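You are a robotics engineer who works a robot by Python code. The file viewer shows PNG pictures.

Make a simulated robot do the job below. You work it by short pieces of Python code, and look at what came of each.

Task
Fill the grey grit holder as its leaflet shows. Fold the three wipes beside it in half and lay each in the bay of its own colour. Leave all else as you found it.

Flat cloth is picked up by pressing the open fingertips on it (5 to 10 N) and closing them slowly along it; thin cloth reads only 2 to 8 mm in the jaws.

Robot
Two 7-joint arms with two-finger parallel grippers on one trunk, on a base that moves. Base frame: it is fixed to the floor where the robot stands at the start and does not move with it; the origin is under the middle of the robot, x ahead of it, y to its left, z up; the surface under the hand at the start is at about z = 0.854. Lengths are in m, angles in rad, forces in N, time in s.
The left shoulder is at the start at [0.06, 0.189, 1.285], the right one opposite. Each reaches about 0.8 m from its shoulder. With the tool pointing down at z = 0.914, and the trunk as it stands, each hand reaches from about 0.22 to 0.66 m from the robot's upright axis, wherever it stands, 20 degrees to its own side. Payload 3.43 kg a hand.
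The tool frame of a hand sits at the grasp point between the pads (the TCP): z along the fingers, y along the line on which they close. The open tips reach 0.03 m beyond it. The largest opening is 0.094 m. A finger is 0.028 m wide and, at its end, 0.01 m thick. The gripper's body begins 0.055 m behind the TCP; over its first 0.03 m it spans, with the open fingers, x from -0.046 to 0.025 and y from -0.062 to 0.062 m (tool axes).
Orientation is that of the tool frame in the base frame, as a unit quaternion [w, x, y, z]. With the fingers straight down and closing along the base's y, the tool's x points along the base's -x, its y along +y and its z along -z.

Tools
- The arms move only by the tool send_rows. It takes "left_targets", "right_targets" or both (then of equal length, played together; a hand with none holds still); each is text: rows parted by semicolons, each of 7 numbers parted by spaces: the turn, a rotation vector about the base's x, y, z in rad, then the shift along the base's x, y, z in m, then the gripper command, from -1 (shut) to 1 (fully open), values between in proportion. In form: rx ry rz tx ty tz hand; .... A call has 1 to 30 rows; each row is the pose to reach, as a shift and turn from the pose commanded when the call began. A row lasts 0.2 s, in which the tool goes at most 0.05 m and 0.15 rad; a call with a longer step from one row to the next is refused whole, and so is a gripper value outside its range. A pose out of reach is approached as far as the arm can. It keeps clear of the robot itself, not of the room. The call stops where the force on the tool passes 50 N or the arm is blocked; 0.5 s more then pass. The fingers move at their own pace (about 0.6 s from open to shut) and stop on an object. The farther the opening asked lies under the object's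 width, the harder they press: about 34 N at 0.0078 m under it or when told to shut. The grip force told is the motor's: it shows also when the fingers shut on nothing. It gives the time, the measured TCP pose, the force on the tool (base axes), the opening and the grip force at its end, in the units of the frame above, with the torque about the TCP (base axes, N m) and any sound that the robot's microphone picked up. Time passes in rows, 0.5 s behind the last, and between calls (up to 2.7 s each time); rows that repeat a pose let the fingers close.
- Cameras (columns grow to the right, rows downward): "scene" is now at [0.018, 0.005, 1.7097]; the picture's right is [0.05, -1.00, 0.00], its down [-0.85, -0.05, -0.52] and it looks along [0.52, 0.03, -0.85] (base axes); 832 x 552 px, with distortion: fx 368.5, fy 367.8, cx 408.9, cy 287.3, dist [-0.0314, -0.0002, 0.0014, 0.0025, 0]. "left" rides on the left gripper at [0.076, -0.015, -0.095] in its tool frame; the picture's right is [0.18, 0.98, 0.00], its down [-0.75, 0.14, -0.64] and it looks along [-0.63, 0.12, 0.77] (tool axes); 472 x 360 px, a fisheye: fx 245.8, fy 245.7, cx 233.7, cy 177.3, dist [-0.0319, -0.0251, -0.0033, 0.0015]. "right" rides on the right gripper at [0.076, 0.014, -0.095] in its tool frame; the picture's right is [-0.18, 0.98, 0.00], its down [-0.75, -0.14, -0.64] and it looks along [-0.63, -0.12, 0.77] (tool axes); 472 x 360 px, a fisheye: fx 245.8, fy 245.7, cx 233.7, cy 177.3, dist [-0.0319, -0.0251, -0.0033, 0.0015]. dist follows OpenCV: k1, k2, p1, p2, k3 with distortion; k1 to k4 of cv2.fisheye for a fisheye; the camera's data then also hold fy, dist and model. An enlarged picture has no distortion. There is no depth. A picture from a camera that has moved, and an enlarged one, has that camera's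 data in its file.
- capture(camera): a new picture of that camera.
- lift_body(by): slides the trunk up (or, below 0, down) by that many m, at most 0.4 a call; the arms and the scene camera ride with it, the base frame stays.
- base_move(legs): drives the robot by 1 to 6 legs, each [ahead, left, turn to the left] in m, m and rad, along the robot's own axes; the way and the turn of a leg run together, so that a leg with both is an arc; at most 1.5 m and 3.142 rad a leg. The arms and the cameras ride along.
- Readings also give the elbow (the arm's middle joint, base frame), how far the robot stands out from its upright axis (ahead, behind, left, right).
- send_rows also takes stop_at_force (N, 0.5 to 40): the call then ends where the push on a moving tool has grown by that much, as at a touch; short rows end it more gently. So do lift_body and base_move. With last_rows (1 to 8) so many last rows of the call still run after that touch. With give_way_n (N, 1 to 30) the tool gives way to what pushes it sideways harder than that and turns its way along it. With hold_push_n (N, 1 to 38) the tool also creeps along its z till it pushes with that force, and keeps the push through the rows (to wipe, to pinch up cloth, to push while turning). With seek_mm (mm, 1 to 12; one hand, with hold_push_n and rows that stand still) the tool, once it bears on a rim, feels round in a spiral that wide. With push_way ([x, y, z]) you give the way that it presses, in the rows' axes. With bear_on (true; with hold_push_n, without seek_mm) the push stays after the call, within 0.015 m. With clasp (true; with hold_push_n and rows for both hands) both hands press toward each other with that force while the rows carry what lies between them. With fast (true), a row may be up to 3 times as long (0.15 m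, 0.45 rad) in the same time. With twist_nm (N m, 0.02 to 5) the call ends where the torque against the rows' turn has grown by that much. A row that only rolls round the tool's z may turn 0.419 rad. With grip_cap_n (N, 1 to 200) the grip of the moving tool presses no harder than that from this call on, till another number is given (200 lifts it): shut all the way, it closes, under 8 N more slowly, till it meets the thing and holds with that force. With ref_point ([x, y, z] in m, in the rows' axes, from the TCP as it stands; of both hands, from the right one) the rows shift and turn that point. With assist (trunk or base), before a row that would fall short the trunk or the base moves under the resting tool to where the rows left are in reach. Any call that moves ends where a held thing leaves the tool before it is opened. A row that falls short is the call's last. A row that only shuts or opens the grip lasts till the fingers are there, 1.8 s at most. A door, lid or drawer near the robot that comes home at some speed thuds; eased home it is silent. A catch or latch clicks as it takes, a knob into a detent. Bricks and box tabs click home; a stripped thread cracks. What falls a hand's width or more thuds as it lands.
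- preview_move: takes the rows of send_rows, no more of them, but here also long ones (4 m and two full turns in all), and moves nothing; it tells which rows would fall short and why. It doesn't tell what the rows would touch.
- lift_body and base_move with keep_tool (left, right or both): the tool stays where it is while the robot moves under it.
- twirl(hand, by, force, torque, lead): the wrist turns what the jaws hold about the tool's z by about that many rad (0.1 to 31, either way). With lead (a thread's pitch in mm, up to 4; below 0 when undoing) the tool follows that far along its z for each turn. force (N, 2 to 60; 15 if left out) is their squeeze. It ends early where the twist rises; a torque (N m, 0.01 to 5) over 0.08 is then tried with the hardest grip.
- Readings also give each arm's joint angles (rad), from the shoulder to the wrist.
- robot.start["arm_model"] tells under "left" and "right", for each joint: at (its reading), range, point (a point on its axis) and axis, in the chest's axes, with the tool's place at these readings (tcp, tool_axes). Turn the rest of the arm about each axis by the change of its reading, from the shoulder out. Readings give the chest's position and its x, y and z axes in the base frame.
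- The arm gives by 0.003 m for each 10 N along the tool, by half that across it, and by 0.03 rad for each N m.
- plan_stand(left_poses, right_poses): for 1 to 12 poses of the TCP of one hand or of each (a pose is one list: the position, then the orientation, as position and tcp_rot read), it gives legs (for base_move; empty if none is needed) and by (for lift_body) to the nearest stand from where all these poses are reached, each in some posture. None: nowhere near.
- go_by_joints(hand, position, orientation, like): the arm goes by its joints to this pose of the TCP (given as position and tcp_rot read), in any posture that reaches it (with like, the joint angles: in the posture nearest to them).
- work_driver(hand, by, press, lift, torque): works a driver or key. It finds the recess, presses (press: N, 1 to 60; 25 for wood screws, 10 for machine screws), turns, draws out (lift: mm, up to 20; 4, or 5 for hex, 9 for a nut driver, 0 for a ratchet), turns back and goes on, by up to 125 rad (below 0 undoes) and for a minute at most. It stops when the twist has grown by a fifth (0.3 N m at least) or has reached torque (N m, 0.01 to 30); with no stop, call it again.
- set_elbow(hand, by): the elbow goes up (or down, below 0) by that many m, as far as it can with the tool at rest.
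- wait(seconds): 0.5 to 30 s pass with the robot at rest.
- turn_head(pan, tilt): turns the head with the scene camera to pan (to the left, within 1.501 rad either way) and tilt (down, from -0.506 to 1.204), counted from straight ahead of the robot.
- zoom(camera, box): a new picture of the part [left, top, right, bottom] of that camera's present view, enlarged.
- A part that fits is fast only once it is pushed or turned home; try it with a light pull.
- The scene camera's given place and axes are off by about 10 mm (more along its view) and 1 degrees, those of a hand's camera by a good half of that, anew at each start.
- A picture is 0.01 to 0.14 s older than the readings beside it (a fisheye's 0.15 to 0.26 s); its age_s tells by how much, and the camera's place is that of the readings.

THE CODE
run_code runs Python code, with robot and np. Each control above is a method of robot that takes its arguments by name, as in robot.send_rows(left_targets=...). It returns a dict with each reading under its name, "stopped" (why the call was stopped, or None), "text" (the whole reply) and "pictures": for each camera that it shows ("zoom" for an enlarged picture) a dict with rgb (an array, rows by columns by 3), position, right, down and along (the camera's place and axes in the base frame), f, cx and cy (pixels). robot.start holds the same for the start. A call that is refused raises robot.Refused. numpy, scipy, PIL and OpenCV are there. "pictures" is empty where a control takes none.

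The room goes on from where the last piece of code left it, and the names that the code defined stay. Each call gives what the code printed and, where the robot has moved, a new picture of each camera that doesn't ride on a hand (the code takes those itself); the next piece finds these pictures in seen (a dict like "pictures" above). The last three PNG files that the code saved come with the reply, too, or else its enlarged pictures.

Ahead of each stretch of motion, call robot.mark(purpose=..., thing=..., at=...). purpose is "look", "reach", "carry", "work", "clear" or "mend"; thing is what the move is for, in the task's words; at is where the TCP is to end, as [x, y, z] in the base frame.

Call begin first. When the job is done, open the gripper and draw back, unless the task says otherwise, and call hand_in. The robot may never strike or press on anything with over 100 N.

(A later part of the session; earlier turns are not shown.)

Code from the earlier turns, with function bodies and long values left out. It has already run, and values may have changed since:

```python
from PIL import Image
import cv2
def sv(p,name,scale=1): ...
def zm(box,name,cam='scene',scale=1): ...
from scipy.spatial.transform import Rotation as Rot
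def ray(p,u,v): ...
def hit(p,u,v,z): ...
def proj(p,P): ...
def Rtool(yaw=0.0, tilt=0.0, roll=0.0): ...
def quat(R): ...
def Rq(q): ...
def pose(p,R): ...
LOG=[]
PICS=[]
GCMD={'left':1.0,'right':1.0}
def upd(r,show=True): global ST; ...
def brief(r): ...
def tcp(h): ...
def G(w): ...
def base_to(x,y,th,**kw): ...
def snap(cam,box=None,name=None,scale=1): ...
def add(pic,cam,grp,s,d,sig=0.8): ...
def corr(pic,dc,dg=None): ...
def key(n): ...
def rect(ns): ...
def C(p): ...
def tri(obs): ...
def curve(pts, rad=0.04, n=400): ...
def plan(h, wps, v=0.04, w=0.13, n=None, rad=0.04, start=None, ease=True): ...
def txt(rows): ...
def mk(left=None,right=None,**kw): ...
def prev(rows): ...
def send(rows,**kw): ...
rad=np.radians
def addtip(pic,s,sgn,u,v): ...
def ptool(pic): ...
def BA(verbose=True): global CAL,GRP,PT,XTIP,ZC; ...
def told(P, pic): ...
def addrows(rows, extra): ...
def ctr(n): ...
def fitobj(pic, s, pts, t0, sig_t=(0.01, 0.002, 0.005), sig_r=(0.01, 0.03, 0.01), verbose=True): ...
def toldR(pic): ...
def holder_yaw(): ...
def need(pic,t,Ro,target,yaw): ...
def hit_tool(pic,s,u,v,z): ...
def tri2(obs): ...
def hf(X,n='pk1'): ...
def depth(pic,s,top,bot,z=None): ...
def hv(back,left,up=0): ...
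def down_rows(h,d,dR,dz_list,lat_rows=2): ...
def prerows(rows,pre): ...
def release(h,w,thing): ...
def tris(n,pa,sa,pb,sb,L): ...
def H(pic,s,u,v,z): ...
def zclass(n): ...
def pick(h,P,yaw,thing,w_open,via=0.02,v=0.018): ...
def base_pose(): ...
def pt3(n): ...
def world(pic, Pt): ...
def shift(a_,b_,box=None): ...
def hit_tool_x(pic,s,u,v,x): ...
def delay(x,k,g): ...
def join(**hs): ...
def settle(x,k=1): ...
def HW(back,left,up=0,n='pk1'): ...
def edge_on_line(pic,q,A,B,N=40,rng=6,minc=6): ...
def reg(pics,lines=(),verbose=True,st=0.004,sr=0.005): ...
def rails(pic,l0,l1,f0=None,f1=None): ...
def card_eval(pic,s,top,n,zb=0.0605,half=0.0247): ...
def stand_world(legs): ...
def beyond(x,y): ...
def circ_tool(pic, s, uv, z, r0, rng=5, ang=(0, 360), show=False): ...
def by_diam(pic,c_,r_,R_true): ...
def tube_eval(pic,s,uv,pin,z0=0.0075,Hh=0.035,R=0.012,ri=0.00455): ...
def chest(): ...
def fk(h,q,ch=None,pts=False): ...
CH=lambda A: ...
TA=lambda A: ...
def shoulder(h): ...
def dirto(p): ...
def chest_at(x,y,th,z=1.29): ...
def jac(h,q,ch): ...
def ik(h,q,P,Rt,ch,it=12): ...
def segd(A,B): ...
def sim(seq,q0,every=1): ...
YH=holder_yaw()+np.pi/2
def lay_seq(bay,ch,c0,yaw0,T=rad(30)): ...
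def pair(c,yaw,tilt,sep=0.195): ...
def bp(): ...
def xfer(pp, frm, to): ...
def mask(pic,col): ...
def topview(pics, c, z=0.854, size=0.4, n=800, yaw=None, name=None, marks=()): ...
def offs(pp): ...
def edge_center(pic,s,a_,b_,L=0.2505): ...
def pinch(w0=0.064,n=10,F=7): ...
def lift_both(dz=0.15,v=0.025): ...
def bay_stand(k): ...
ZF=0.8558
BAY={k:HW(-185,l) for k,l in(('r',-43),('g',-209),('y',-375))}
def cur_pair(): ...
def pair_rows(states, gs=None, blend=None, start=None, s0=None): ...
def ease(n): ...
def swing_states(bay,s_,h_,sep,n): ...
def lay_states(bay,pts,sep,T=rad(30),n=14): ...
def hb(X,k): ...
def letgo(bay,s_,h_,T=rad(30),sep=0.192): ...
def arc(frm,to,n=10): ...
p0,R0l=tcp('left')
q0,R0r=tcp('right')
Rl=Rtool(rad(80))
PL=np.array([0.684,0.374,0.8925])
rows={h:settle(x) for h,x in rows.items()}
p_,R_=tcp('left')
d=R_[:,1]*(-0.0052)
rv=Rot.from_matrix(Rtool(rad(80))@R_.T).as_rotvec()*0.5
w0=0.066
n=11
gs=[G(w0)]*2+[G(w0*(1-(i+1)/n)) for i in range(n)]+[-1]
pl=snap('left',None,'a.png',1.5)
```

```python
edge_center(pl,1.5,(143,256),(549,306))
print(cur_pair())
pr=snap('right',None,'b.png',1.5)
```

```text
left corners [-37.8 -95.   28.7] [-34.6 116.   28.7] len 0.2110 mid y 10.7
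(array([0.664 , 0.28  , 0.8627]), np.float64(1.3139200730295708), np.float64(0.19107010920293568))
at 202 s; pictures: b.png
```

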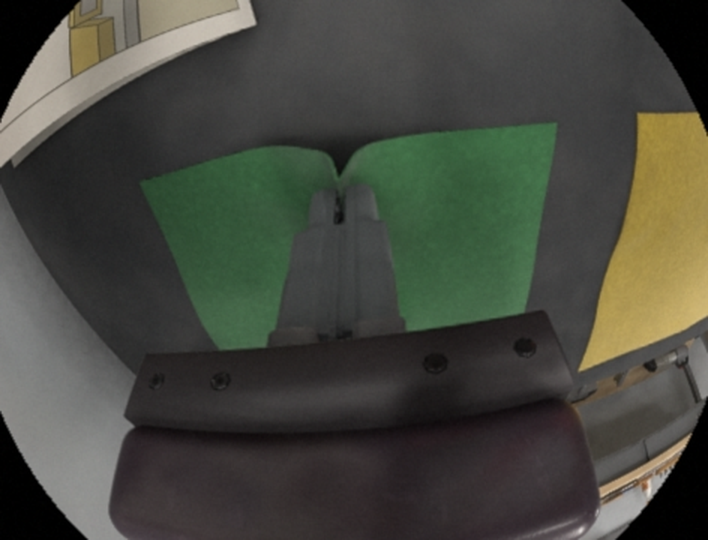

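```python
c0,y0,s0=cur_pair(); c0=c0.copy(); c0[2]=0.853
c1=np.array([0.565,0.205,0.854+0.17]); y1=rad(74)
D,_=curve([c0,c0+[-0.008,-0.006,0.11],c1],rad=0.05); S=np.concatenate([[0],np.cumsum(np.linalg.norm(np.diff(D,axis=0),axis=1))])
st=[]
for t in ease(11):
    c=np.array([np.interp(t*S[-1],S,D[:,k]) for k in range(3)]); st.append((c,y0+(y1-y0)*t,0,s0))
rows=pair_rows(st,s0=(c0,y0,0,s0),blend=4)
rows={h:np.vstack([[0,0,0,0,0,0,-1],[0,0,0,0,0,0,-1],x]) for h,x in rows.items()}
print(rows['left'].round(3)); print(rows['right'].round(3))
prev(rows)
u=np.array([np.cos(y1),np.sin(y1),0]); ends={'left':(c1+0.13*u,np.eye(3)),'right':(c1-0.13*u,np.eye(3))}
for s in arc(bp(),bay_stand('g'),8):
    q=xfer(ends,bp(),s); print(np.round(s,3),'beyond %.3f'%beyond(*s[:2]),q['left'][0].round(3),q['right'][0].round(3),hb(q['left'][0],'r'))
```

```text
[[ 0.     0.     0.     0.     0.     0.    -1.   ]
 [ 0.     0.     0.     0.     0.     0.    -1.   ]
 [-0.001  0.001 -0.023 -0.001 -0.001  0.013 -1.   ]
 [-0.002  0.002 -0.047 -0.002 -0.002  0.031 -1.   ]
 [-0.003  0.004 -0.071 -0.003 -0.003  0.053 -1.   ]
 [-0.004  0.005 -0.096 -0.006 -0.005  0.077 -1.   ]
 [-0.004  0.005 -0.098 -0.013 -0.011  0.101 -1.   ]
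 [-0.004  0.005 -0.101 -0.026 -0.021  0.121 -1.   ]
 [-0.004  0.005 -0.103 -0.043 -0.034  0.135 -1.   ]
 [-0.004  0.005 -0.106 -0.06  -0.047  0.147 -1.   ]
 [-0.004  0.005 -0.108 -0.075 -0.059  0.157 -1.   ]
 [-0.004  0.005 -0.109 -0.088 -0.068  0.166 -1.   ]
 [-0.004  0.005 -0.111 -0.097 -0.075  0.172 -1.   ]]
[[ 0.     0.     0.     0.     0.     0.    -1.   ]
 [ 0.     0.     0.     0.     0.     0.    -1.   ]
 [ 0.001 -0.    -0.031 -0.001 -0.001  0.008 -1.   ]
 [ 0.001 -0.    -0.063 -0.003 -0.002  0.02  -1.   ]
 [ 0.002 -0.    -0.095 -0.004 -0.003  0.036 -1.   ]
 [ 0.003 -0.    -0.127 -0.007 -0.005  0.055 -1.   ]
 [ 0.003 -0.    -0.13  -0.015 -0.011  0.079 -1.   ]
 [ 0.003 -0.    -0.132 -0.029 -0.021  0.099 -1.   ]
 [ 0.003 -0.    -0.135 -0.046 -0.034  0.113 -1.   ]
 [ 0.003 -0.    -0.137 -0.063 -0.047  0.124 -1.   ]
 [ 0.003 -0.    -0.139 -0.079 -0.058  0.135 -1.   ]
 [ 0.003 -0.    -0.141 -0.092 -0.068  0.143 -1.   ]
 [ 0.003 -0.    -0.142 -0.101 -0.075  0.149 -1.   ]]
rows 13 every row is in reach
[ 0.184  0.138 -0.089] beyond -0.002 [0.601 0.33  1.024] [0.529 0.08  1.024] [218. 599. 168.]
[ 0.17   0.097 -0.176] beyond -0.012 [0.603 0.252 1.024] [0.509 0.01  1.024] [226. 522. 168.]
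[ 0.154  0.058 -0.263] beyond -0.025 [0.598 0.175 1.024] [ 0.484 -0.059  1.024] [228. 444. 168.]
[ 0.134  0.021 -0.35 ] beyond -0.042 [0.586 0.099 1.024] [ 0.452 -0.124  1.024] [223. 367. 168.]
[ 0.11  -0.015 -0.437] beyond -0.062 [0.568 0.023 1.024] [ 0.415 -0.187  1.024] [211. 290. 168.]
[ 0.084 -0.049 -0.524] beyond -0.086 [ 0.543 -0.05   1.024] [ 0.373 -0.247  1.024] [192. 215. 168.]
[ 0.055 -0.08  -0.611] beyond -0.112 [ 0.512 -0.121  1.024] [ 0.325 -0.302  1.024] [168. 142. 168.]
[ 0.023 -0.108 -0.698] beyond -0.141 [ 0.475 -0.189  1.024] [ 0.273 -0.353  1.024] [136.  71. 168.]
[-0.011 -0.134 -0.785] beyond -0.173 [ 0.432 -0.254  1.024] [ 0.217 -0.4    1.024] [ 99.   3. 168.]
at 202 s; pictures: scene
```

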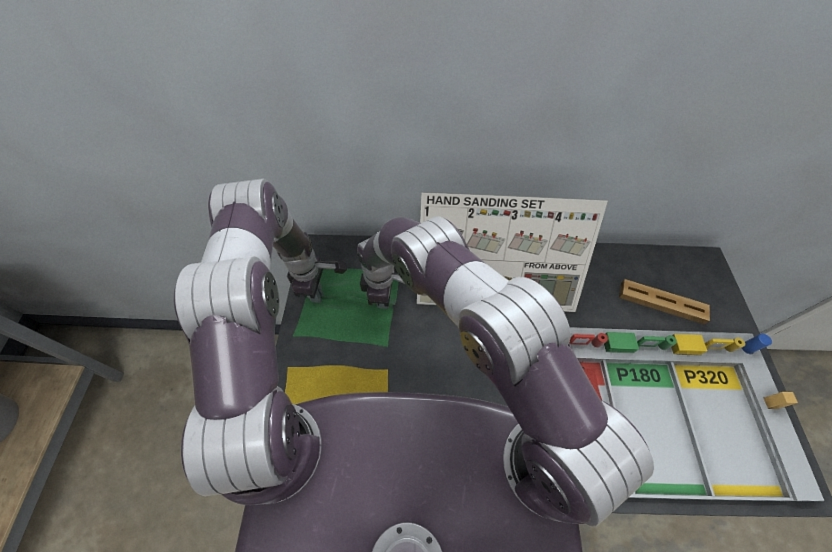

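```python
robot.mark(purpose='work',thing='green wipe',at=list(tcp('left')[0]+rows['left'][-1,3:6]))
r=send(rows)
z2=snap('scene',(260,220,470,400),'c.png'); pl=snap('left',None,'a.png',1.5); pr=snap('right',None,'b.png',1.5)
```

```text
t=205.5 stopped=None
 left p=[0.59   0.2968 1.0516] yaw=73.9 z=[-0.006 -0.002 -1.   ] F=[ 0.  -0.7 -0.3] M=[0.05 0.01 0.02] w=0.0023 gf=34.2
 right p=[0.5381 0.1136 1.0516] yaw=74.4 z=[ 0.002  0.007 -1.   ] F=[0.1 0.4 0. ] M=[-0.01 -0.03  0.04] w=0.0023 gf=34.2
  left joints allow a turn about the tool's z of: [4.363, -1.571]
  right joints allow a turn about the tool's z of: [3.665, -2.094]
at 206 s; pictures: scene, c.png, a.png, b.png
```

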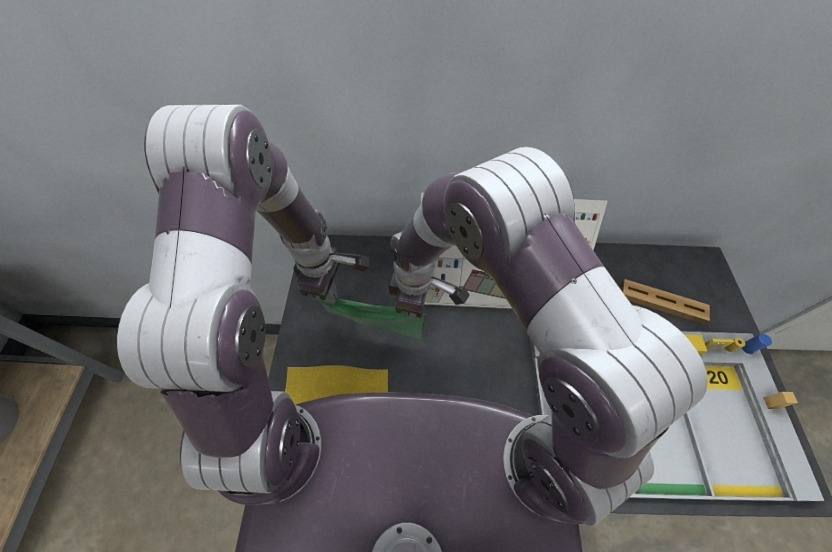

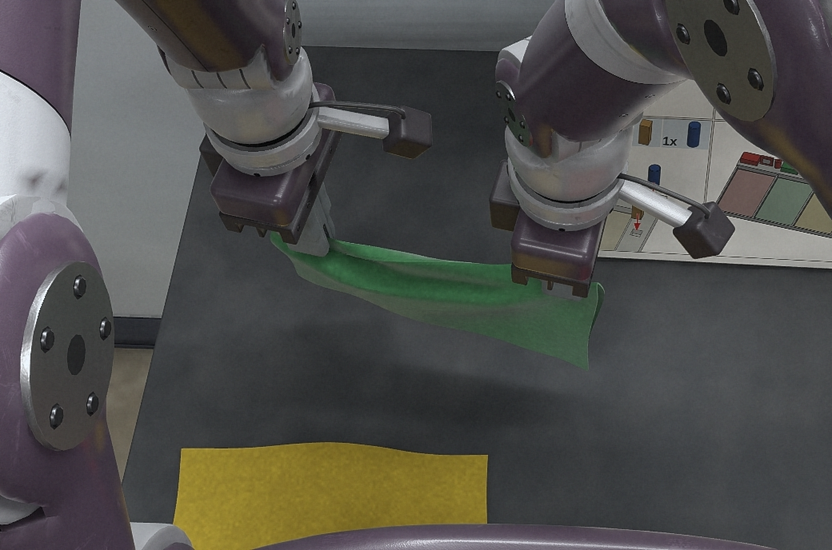

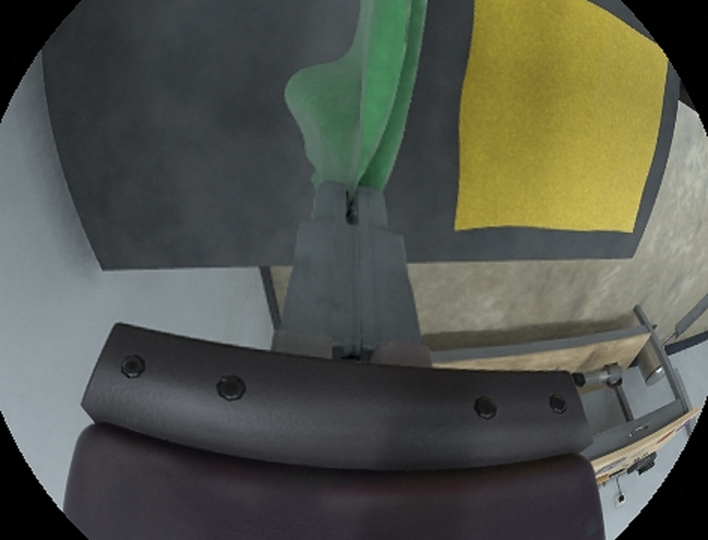

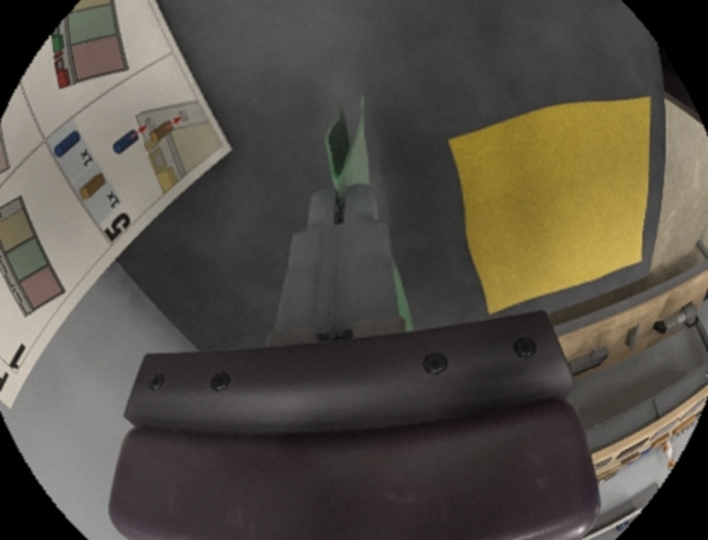

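```python
c0,y0,s0=cur_pair(); u=np.array([np.cos(y0),np.sin(y0),0]); print(c0,np.degrees(y0),s0)
z2=snap('scene',(305,275,440,350))
def overlay(pic,polys,name,scale=1):
    im=np.asarray(pic['rgb']).astype(np.uint8).copy(); im=cv2.resize(im,None,fx=scale,fy=scale,interpolation=cv2.INTER_CUBIC)
    for P in polys:
        P=np.array(P); Q=np.vstack([np.linspace(P[i],P[i+1],12) for i in range(len(P)-1)]); uv=(proj(C(pic),Q)+.5)*scale-.5
        for a in uv: cv2.circle(im,(int(round(a[0])),int(round(a[1]))),1,(255,255,255),-1)
    Image.fromarray(im).save(name)
rect=[c0+0.125*u+[0,0,0.012],c0-0.125*u+[0,0,0.012],c0-0.125*u-[0,0,0.11],c0+0.125*u-[0,0,0.11],c0+0.125*u+[0,0,0.012]]
overlay(z2,[rect],'a.png')
z1=snap('left',(150,0,330,150),'b.png',1.5)
# earlier pictures of the hanging red wipe
for p in PICS:
    if 156<p['st']['clock']<163: print(p['id'],p['cam'],p['st']['clock'],np.asarray(p['rgb']).shape)
```

```text
[0.564  0.2053 1.0216] 74.23371214557555 0.19008689414942184
134 left 156.8 (360, 472, 3)
135 right 156.8 (360, 472, 3)
136 scene 156.8 (550, 832, 3)
137 left 159.6 (360, 472, 3)
138 right 159.6 (360, 472, 3)
139 left 162.5 (360, 472, 3)
140 right 162.5 (360, 472, 3)
141 scene 162.5 (550, 832, 3)
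at 206 s; pictures: a.png, b.png
```

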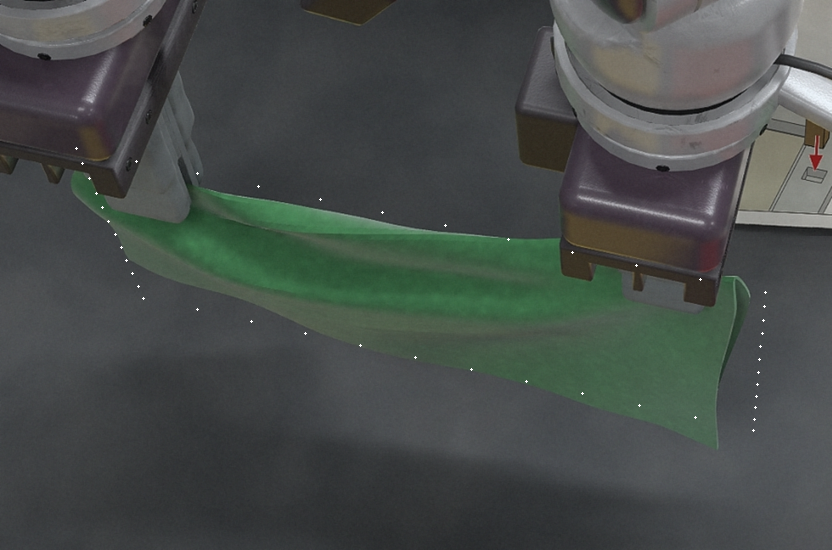

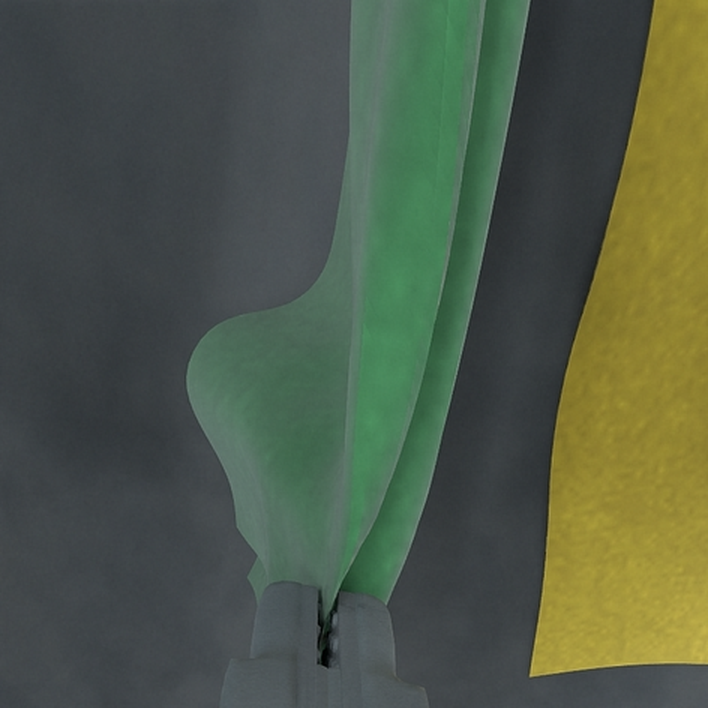

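```python
a=np.hstack([np.asarray(PICS[i]['rgb']) for i in (134,137,139)]); Image.fromarray(a.astype(np.uint8)).save('a.png')
a=np.hstack([np.asarray(PICS[i]['rgb']) for i in (136,141)]); Image.fromarray(a.astype(np.uint8)).save('b.png')
for l in LOG:
    if 150<l['clock']<170: print(l['clock'],round(np.linalg.norm(np.array(l['left_position'])-l['right_position']),4),l['left_wrist_force'],l['right_wrist_force'])
```

```text
154.7 0.1935 [-1.3, -0.9, 7.1] [-1.1, 2.3, 6.8]
156.8 0.194 [0.2, -1.4, -0.1] [0.1, 0.9, 0.3]
159.6 0.1943 [-1.0, -1.7, -0.1] [1.4, 1.7, 0.3]
162.5 0.1912 [0.0, 0.2, 0.2] [-0.1, 0.0, 0.2]
166.9 0.1928 [-0.3, -0.4, -0.8] [0.0, -0.2, 0.2]
169.6 0.1928 [0.0, -0.4, -0.6] [0.0, 0.2, 0.3]
at 206 s; pictures: a.png, b.png
```

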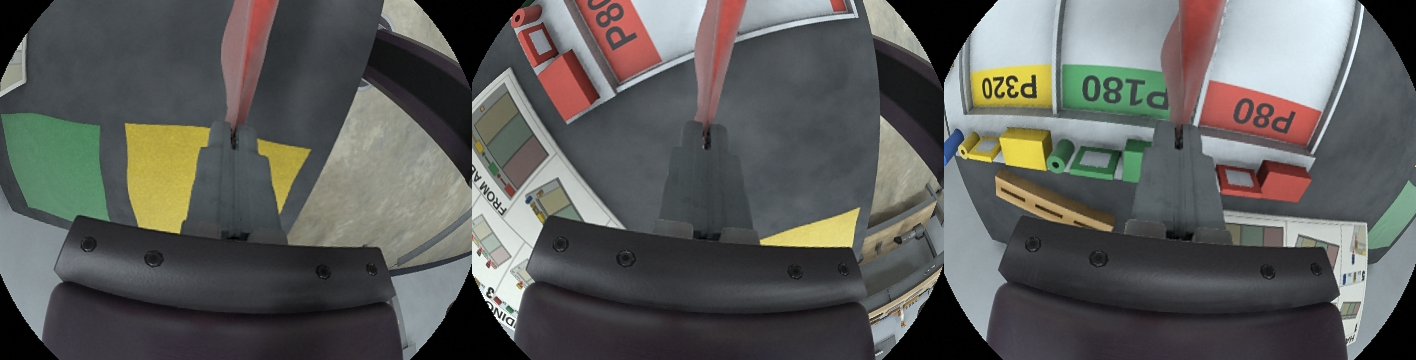

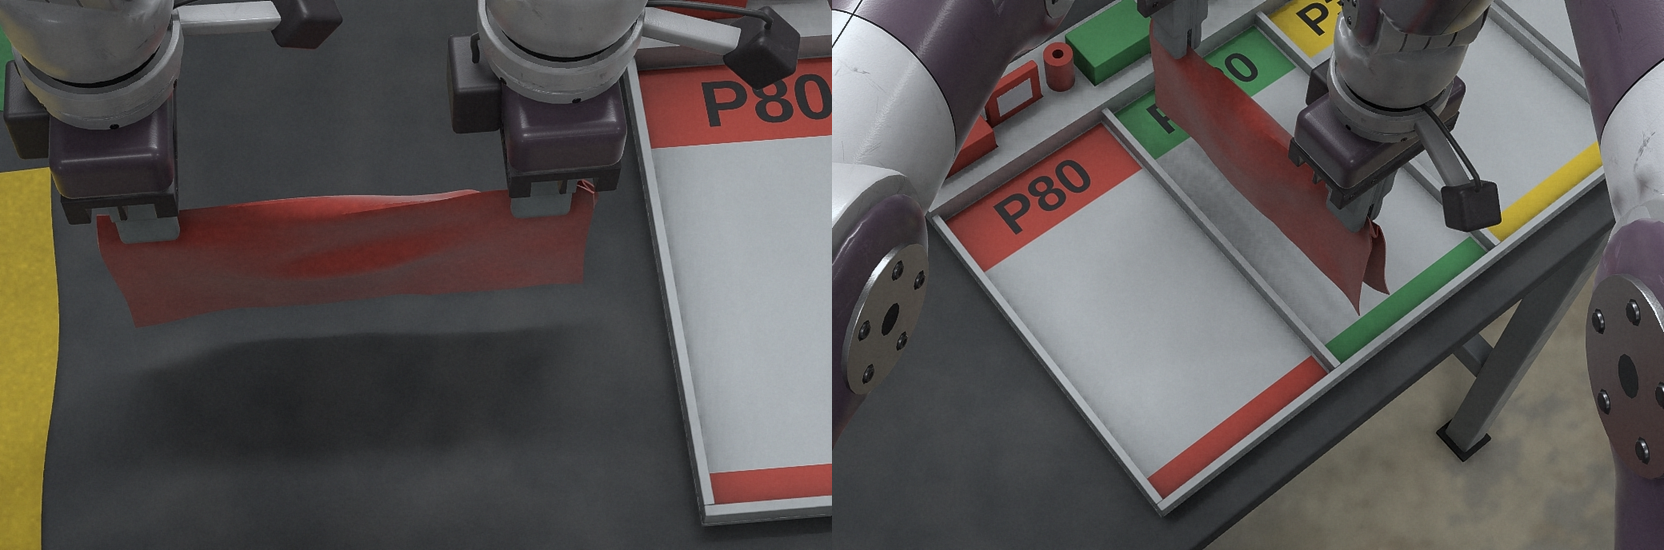

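```python
robot.mark(purpose='carry',thing='green wipe',at=list(xfer({'left':tcp('left')},bp(),bay_stand('g'))['left'][0]))
r=base_to(*bay_stand('g'))
pl=snap('left',None,'a.png',1.5); pr=snap('right',None,'b.png',1.5)
```

```text
t=208.5 stopped=None
 left p=[ 0.401  -0.2822  1.0519] yaw=33.7 z=[-0.005  0.003 -1.   ] F=[-0.8 -0.4 -0.3] M=[ 0.   -0.05  0.04] w=0.0023 gf=33.9
 right p=[ 0.2431 -0.3885  1.0519] yaw=33.7 z=[ 0.003  0.003 -1.   ] F=[0.6 0.1 0. ] M=[0.   0.02 0.04] w=0.0023 gf=34.0
base [-0.0141, -0.1377, -0.792] chest [-0.012, -0.1409, 1.2906]
at 209 s; pictures: scene, a.png, b.png
```

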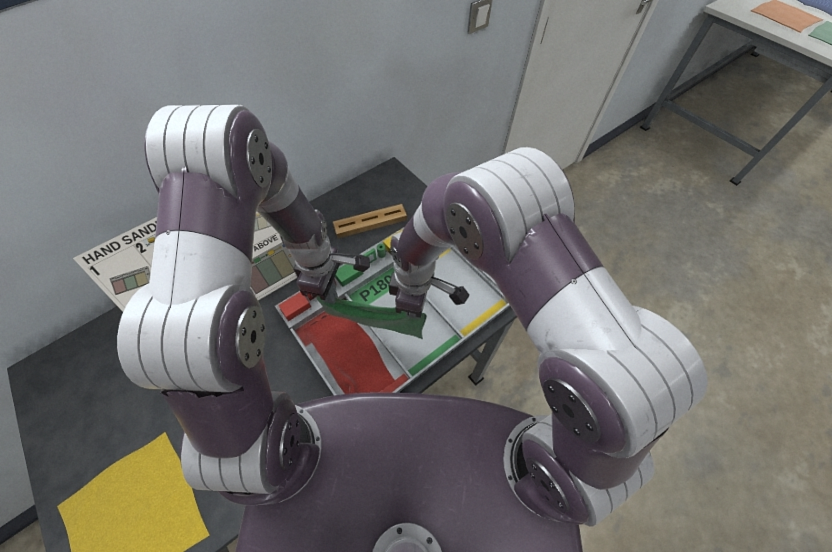

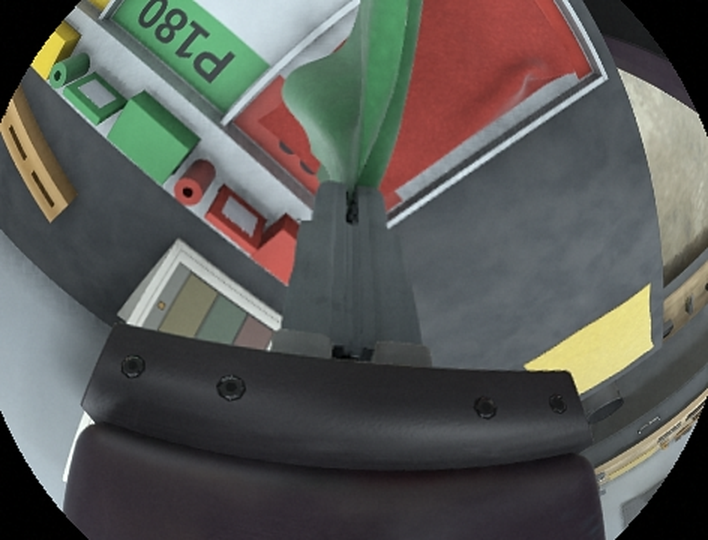

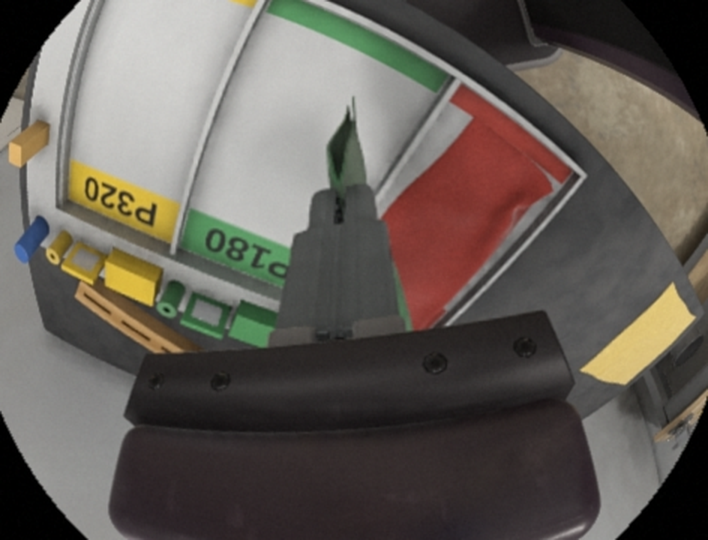

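```python
SEP=0.194
sw,s0=swing_states(BAY['g']+hv(5,0),-120,142,SEP,10)
rows=pair_rows(sw+sw[-1:],s0=s0)
if prev(rows):
    robot.mark(purpose='carry',thing='green wipe',at=list(tcp('left')[0]+rows['left'][-1,3:6]))
    r=send(rows)
    pl=snap('left',None,'a.png',1.5); pr=snap('right',None,'b.png',1.5); z2=snap('scene',(320,230,520,400),'c.png')
```

```text
rows 11 every row is in reach
t=212.6 stopped=None
 left p=[ 0.4117 -0.5411  1.0277] yaw=-5.0 z=[ 0.     0.002 -1.   ] F=[-1.5  0.2  0.1] M=[-0.01  0.02  0.05] w=0.0023 gf=34.2
 right p=[ 0.2176 -0.5257  1.0261] yaw=-4.9 z=[-0.002 -0.004 -1.   ] F=[1.4 0.2 0.2] M=[-0.06 -0.06  0.04] w=0.0023 gf=34.0
  left joints allow a turn about the tool's z of: [4.014, -1.92]
  right joints allow a turn about the tool's z of: [3.491, -2.443]
at 213 s; pictures: scene, a.png, b.png, c.png
```

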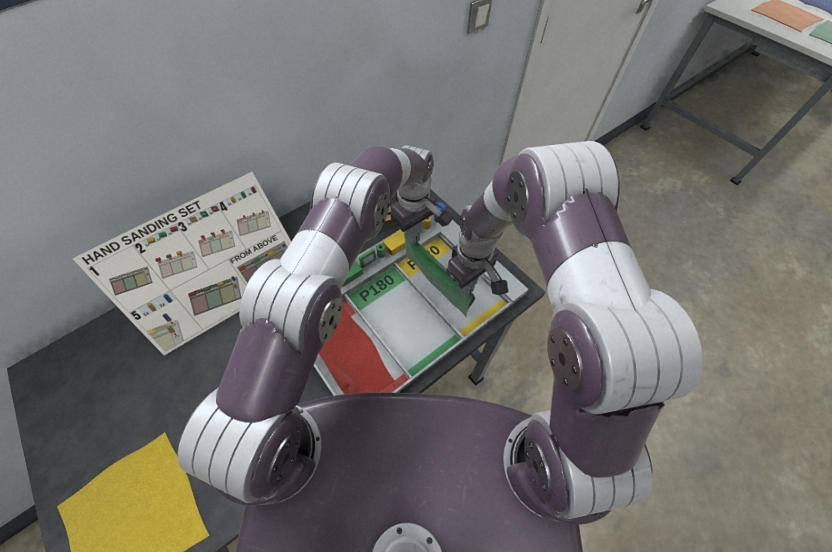

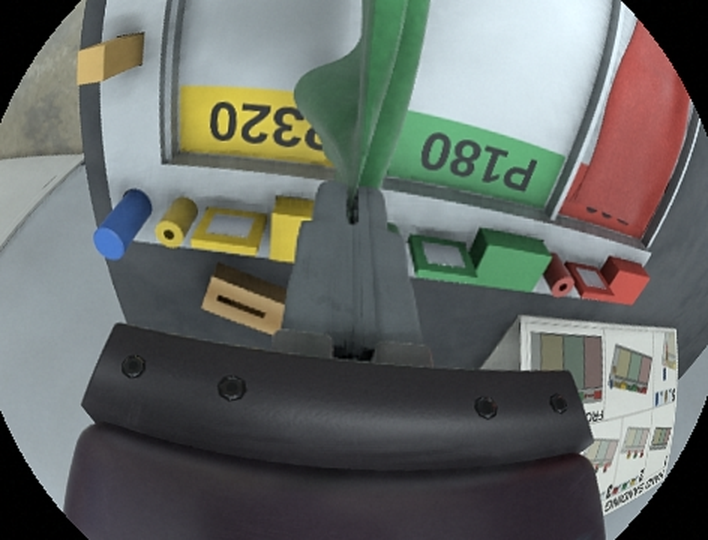

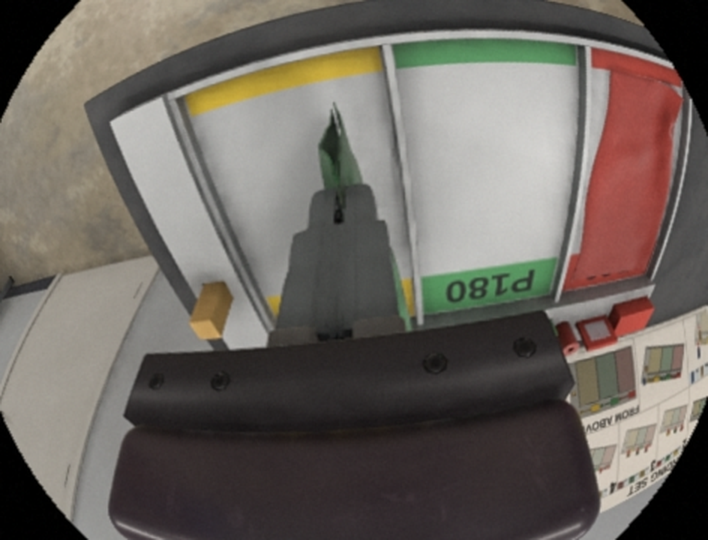

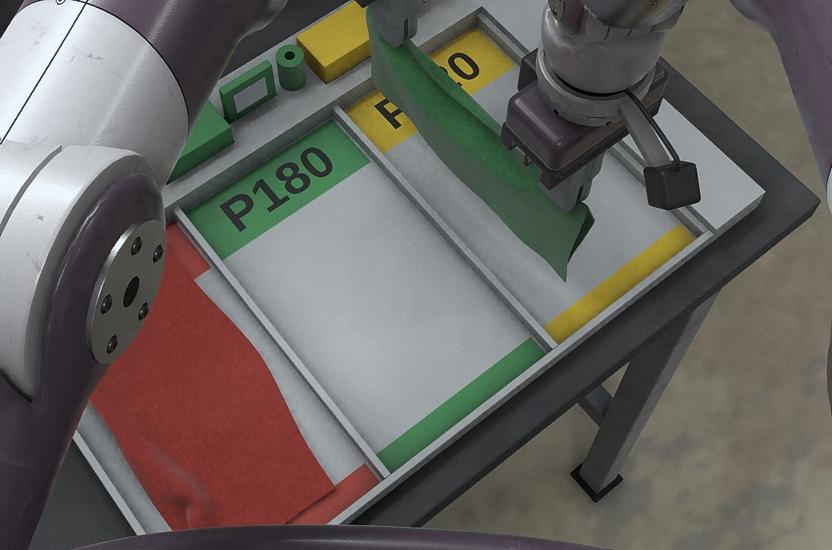

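```python
z3=snap('scene',(395,222,490,325),'a.png')
c0,y0,s0=cur_pair(); print(hb(c0,'g'),s0)
def plane_hit(pic,s,u,v,k,left):
    q=C(pic); o=q['position']; r_=ray(q,(u+.5)/s-.5,(v+.5)/s-.5); n=hv(0,1000); p_=BAY[k]+hv(0,left)
    return o+r_*((p_-o)@n)/(r_@n)
for nm,(u,v) in dict(front_bottom=(567,281),back_bottom=(372,80),back_top=(368,8),front_top=(585,203)).items():
    print(nm,[hb(plane_hit(z2,1,u,v,'g',l),'g') for l in(-130,-120,-110)])
print('bay corners scene',[hb(H(z2,1,u,v,ZF+0.015),'g') for u,v in [(337,106),(176,209),(553,346),(385,477)]])
print('bay corners right',[hb(H(pr,1.5,u,v,ZF+0.015),'g') for u,v in [(389,44),(583,43)]])
print('front bottom, right cam',hb(plane_hit(pr,1.5,335,103,'g',-120),'g'), [hb(H(pr,1.5,335,103,ZF+h_),'g') for h_ in(0.025,0.035)])
```

```text
[   6. -120.  141.] 0.19476356635022368
front_bottom [array([-106., -130.,   12.]), array([-112., -120.,   36.]), array([-119., -110.,   60.])]
back_bottom [array([ 151., -130.,    5.]), array([ 137., -120.,   29.]), array([ 124., -110.,   53.])]
back_top [array([ 154., -130.,  104.]), array([ 140., -120.,  126.]), array([ 127., -110.,  147.])]
front_top [array([-102., -130.,  135.]), array([-109., -120.,  155.]), array([-115., -110.,  175.])]
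bay corners scene [array([142., -85.,  15.]), array([143.,  82.,  15.]), array([-141.,  -83.,   15.]), array([-142.,   84.,   15.])]
bay corners right [array([-147.,  -83.,   15.]), array([-149.,   75.,   15.])]
front bottom, right cam [-128. -120.   93.] [array([-112., -126.,   25.]), array([-114., -125.,   35.])]
at 213 s; pictures: a.png
```

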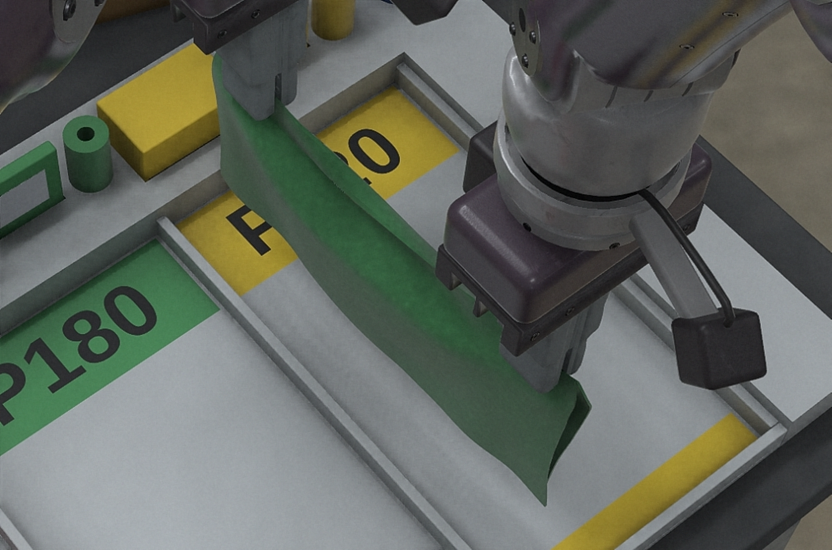

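```python
SEP=0.193
bay=BAY['g']+hv(-6,0)
LP=[(-120,142),(-100,108),(-55,93),(-5,63),(29,32),(45,13)]
ly=lay_states(bay,LP,SEP,n=15)
c0,y0,s0=cur_pair()
rows=pair_rows(ly+ly[-1:],s0=(bay+hv(0,-120,142),YH,0,SEP),blend=3)
print(rows['left'][:4].round(4))
if prev(rows):
    robot.mark(purpose='carry',thing='green wipe',at=list(tcp('left')[0]+rows['left'][-1,3:6]))
    r=send(rows)
    pl=snap('left',None,'a.png',1.5); pr=snap('right',None,'b.png',1.5); z2=snap('scene',(300,230,500,400),'c.png')
```

```text
[[-0.0007  0.      0.001  -0.0039  0.0044 -0.0071 -1.    ]
 [-0.0013  0.0001  0.0021 -0.0077  0.01   -0.0164 -1.    ]
 [-0.0032  0.0002  0.0031 -0.0114  0.0173 -0.0271 -1.    ]
 [-0.0456  0.0039  0.0031 -0.0103  0.0303 -0.036  -1.    ]]
rows 16 every row is in reach
t=217.6 stopped=None
 left p=[ 0.4133 -0.3611  0.8953] yaw=-4.7 z=[-0.044 -0.497 -0.867] F=[ 0.1 -0.8 -0.6] M=[ 0.09  0.04 -0.02] w=0.0023 gf=34.3
 right p=[ 0.2219 -0.3446  0.8917] yaw=-5.1 z=[-0.045 -0.493 -0.869] F=[-0.1  0.   0.1] M=[ 0.04 -0.03 -0.01] w=0.0023 gf=34.8
  left joints allow a turn about the tool's z of: [2.269, -4.538]
  right joints allow a turn about the tool's z of: [2.094, -4.538]
at 218 s; pictures: scene, a.png, b.png, c.png
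```

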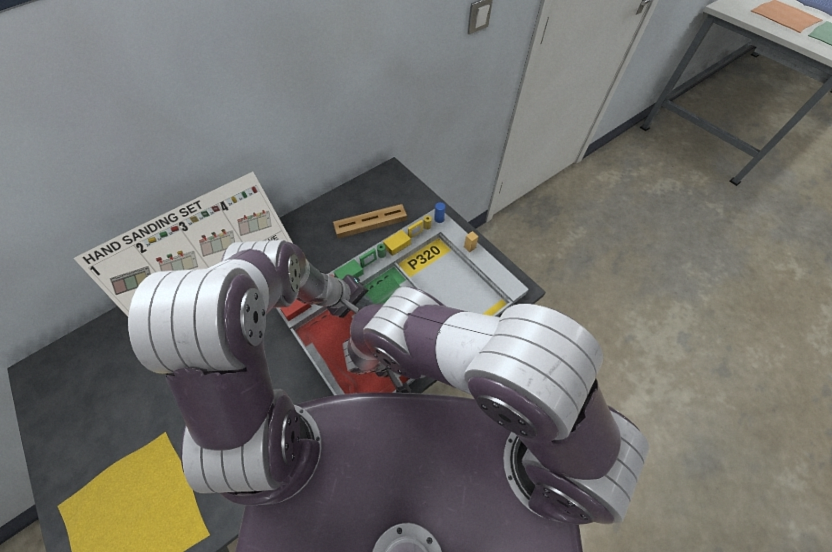

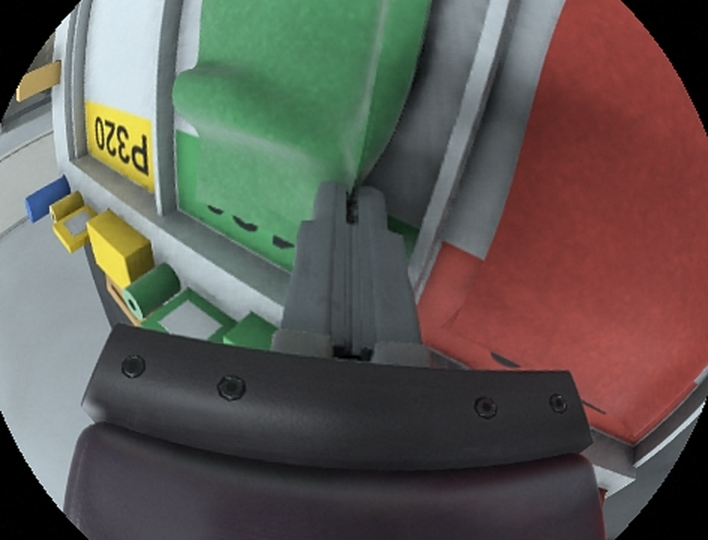

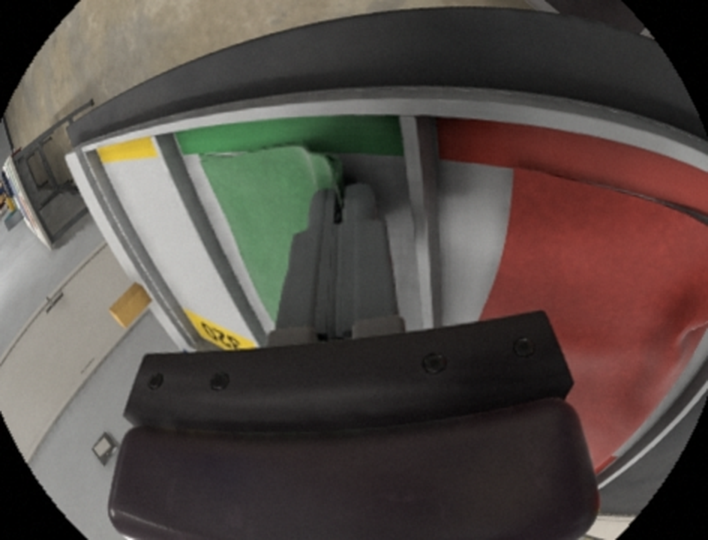

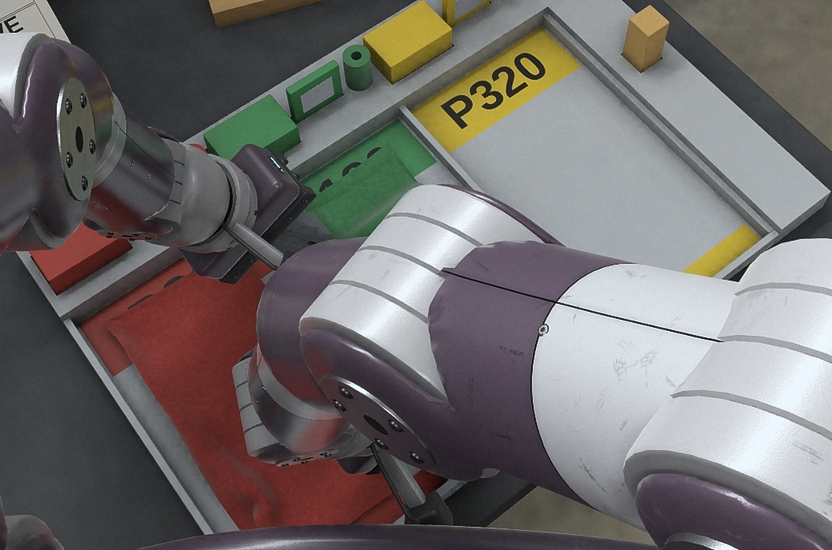

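```python
z1=snap('left',(100,0,300,190),'a.png',1.8); z3=snap('scene',(365,255,415,295),'b.png'); z4=snap('right',(110,70,260,200),'c.png',1.5)
print('left',[hb(H(pl,1.5,u,v,ZF+0.002),'g') for u,v in [(196,199),(199,137),(200,60),(203,5),(290,238),(430,10),(420,70),(395,130)]])
print('wall',[hb(H(pl,1.5,u,v,ZF),'g') for u,v in [(178,210),(175,100),(180,10)]],[hb(H(pl,1.5,u,v,ZF+0.015),'g') for u,v in [(425,265),(465,130),(500,10)]])
print('right',[hb(H(pr,1.5,u,v,ZF+0.002),'g') for u,v in [(199,155),(235,250),(265,320)]],[hb(H(pr,1.5,u,v,ZF+0.015),'g') for u,v in [(407,117),(157,137)]])
```

```text
left [array([133., -64.,   2.]), array([ 90., -60.,   2.]), array([ 45., -62.,   2.]), array([ 12., -66.,   2.]), array([126.,  11.,   2.]), array([ 6., 54.,  2.]), array([29., 55.,  2.]), array([55., 52.,  2.])]
wall [array([152., -89.,   0.]), array([ 73., -88.,   0.]), array([ 14., -90.,   0.])] [array([95., 81., 15.]), array([42., 79., 15.]), array([-0., 79., 15.])]
right [array([-127.,  -56.,    2.]), array([-53., -60.,   2.]), array([ 21., -66.,   2.])] [array([-148.,   81.,   15.]), array([-147.,  -73.,   15.])]
at 218 s; pictures: a.png, b.png, c.png
```

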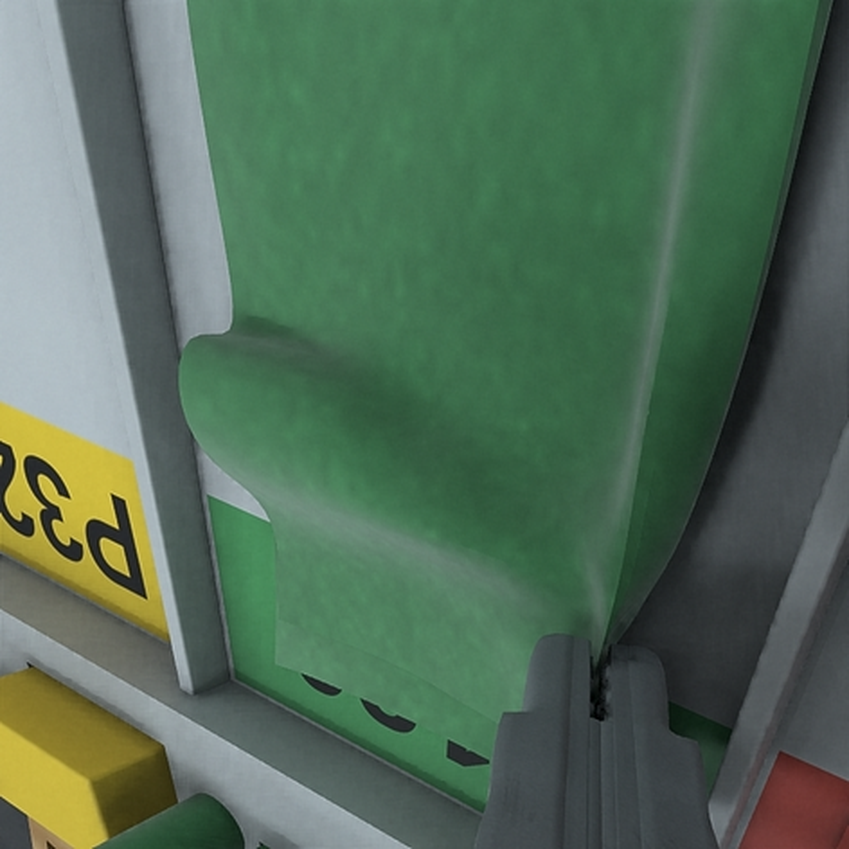

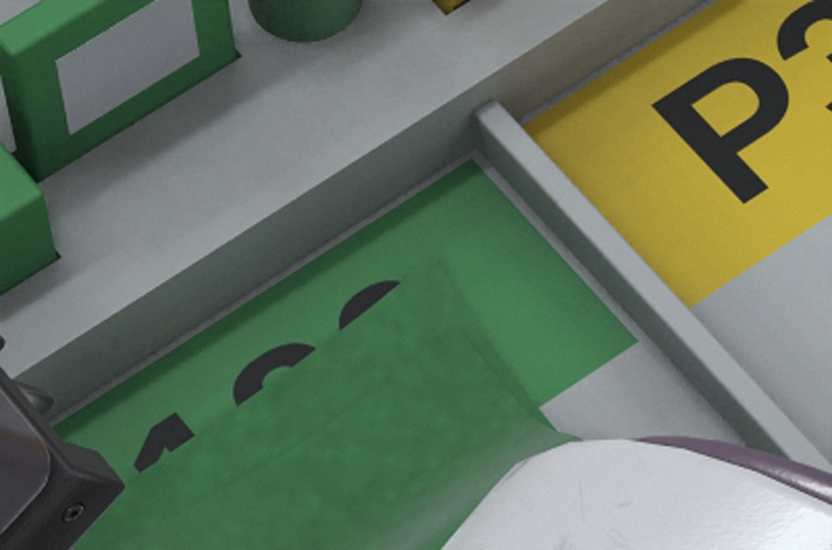

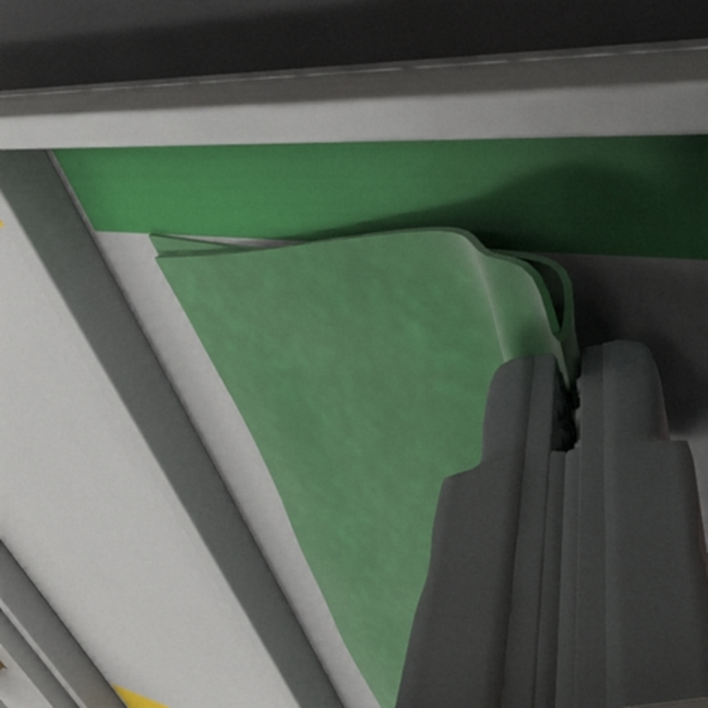

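```python
def letgo(bay,s_,h_,T=rad(30),sep=0.192,top=None):
    pts=[(0,0,T,0.018),(6,3,T,0.018),(13,9,T,0.018),(22,21,T,0.018),(32,41,T*0.9,0.022),(40,67,T*0.7,0.03),(44,95,T*0.45,0.04),(46,120,T*0.2,0.05),(46,132,0,0.06)]
    if top is not None: pts=pts[:5]+top
    st=[(bay+hv(0,s_+a_,h_+b_),YH,t_,sep) for a_,b_,t_,_ in pts]
    rows=pair_rows(st,gs=[G(w_) for *_,w_ in pts],s0=(bay+hv(0,s_,h_),YH,T,sep),blend=200)
    for h in rows: rows[h][0,:6]=0
    return rows
rows=letgo(bay,45,13,sep=SEP)
rows={h:settle(x) for h,x in rows.items()}
if prev(rows):
    robot.mark(purpose='clear',thing='green wipe',at=list(tcp('left')[0]+rows['left'][-1,3:6]))
    r=send(rows)
    pl=snap('left',None,'a.png',1.5); pr=snap('right',None,'b.png',1.5); z2=snap('scene',(300,230,500,400),'c.png')
```

```text
rows 10 every row is in reach
t=220.3 stopped=None
 left p=[ 0.4158 -0.3304  1.0309] yaw=-4.7 z=[ 0.002 -0.004 -1.   ] F=[ 0.  -0.2 -0.4] M=[ 0.03 -0.01  0.  ] w=0.0604 gf=0.0
 right p=[ 0.2245 -0.3137  1.028 ] yaw=-5.2 z=[-0.002  0.    -1.   ] F=[0.  0.1 0.3] M=[-0.02 -0.02  0.  ] w=0.0604 gf=0.0
  left joints allow a turn about the tool's z of: [3.665, -2.269]
  right joints allow a turn about the tool's z of: [2.793, -2.967]
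at 220 s; pictures: scene, a.png, b.png, c.png
```

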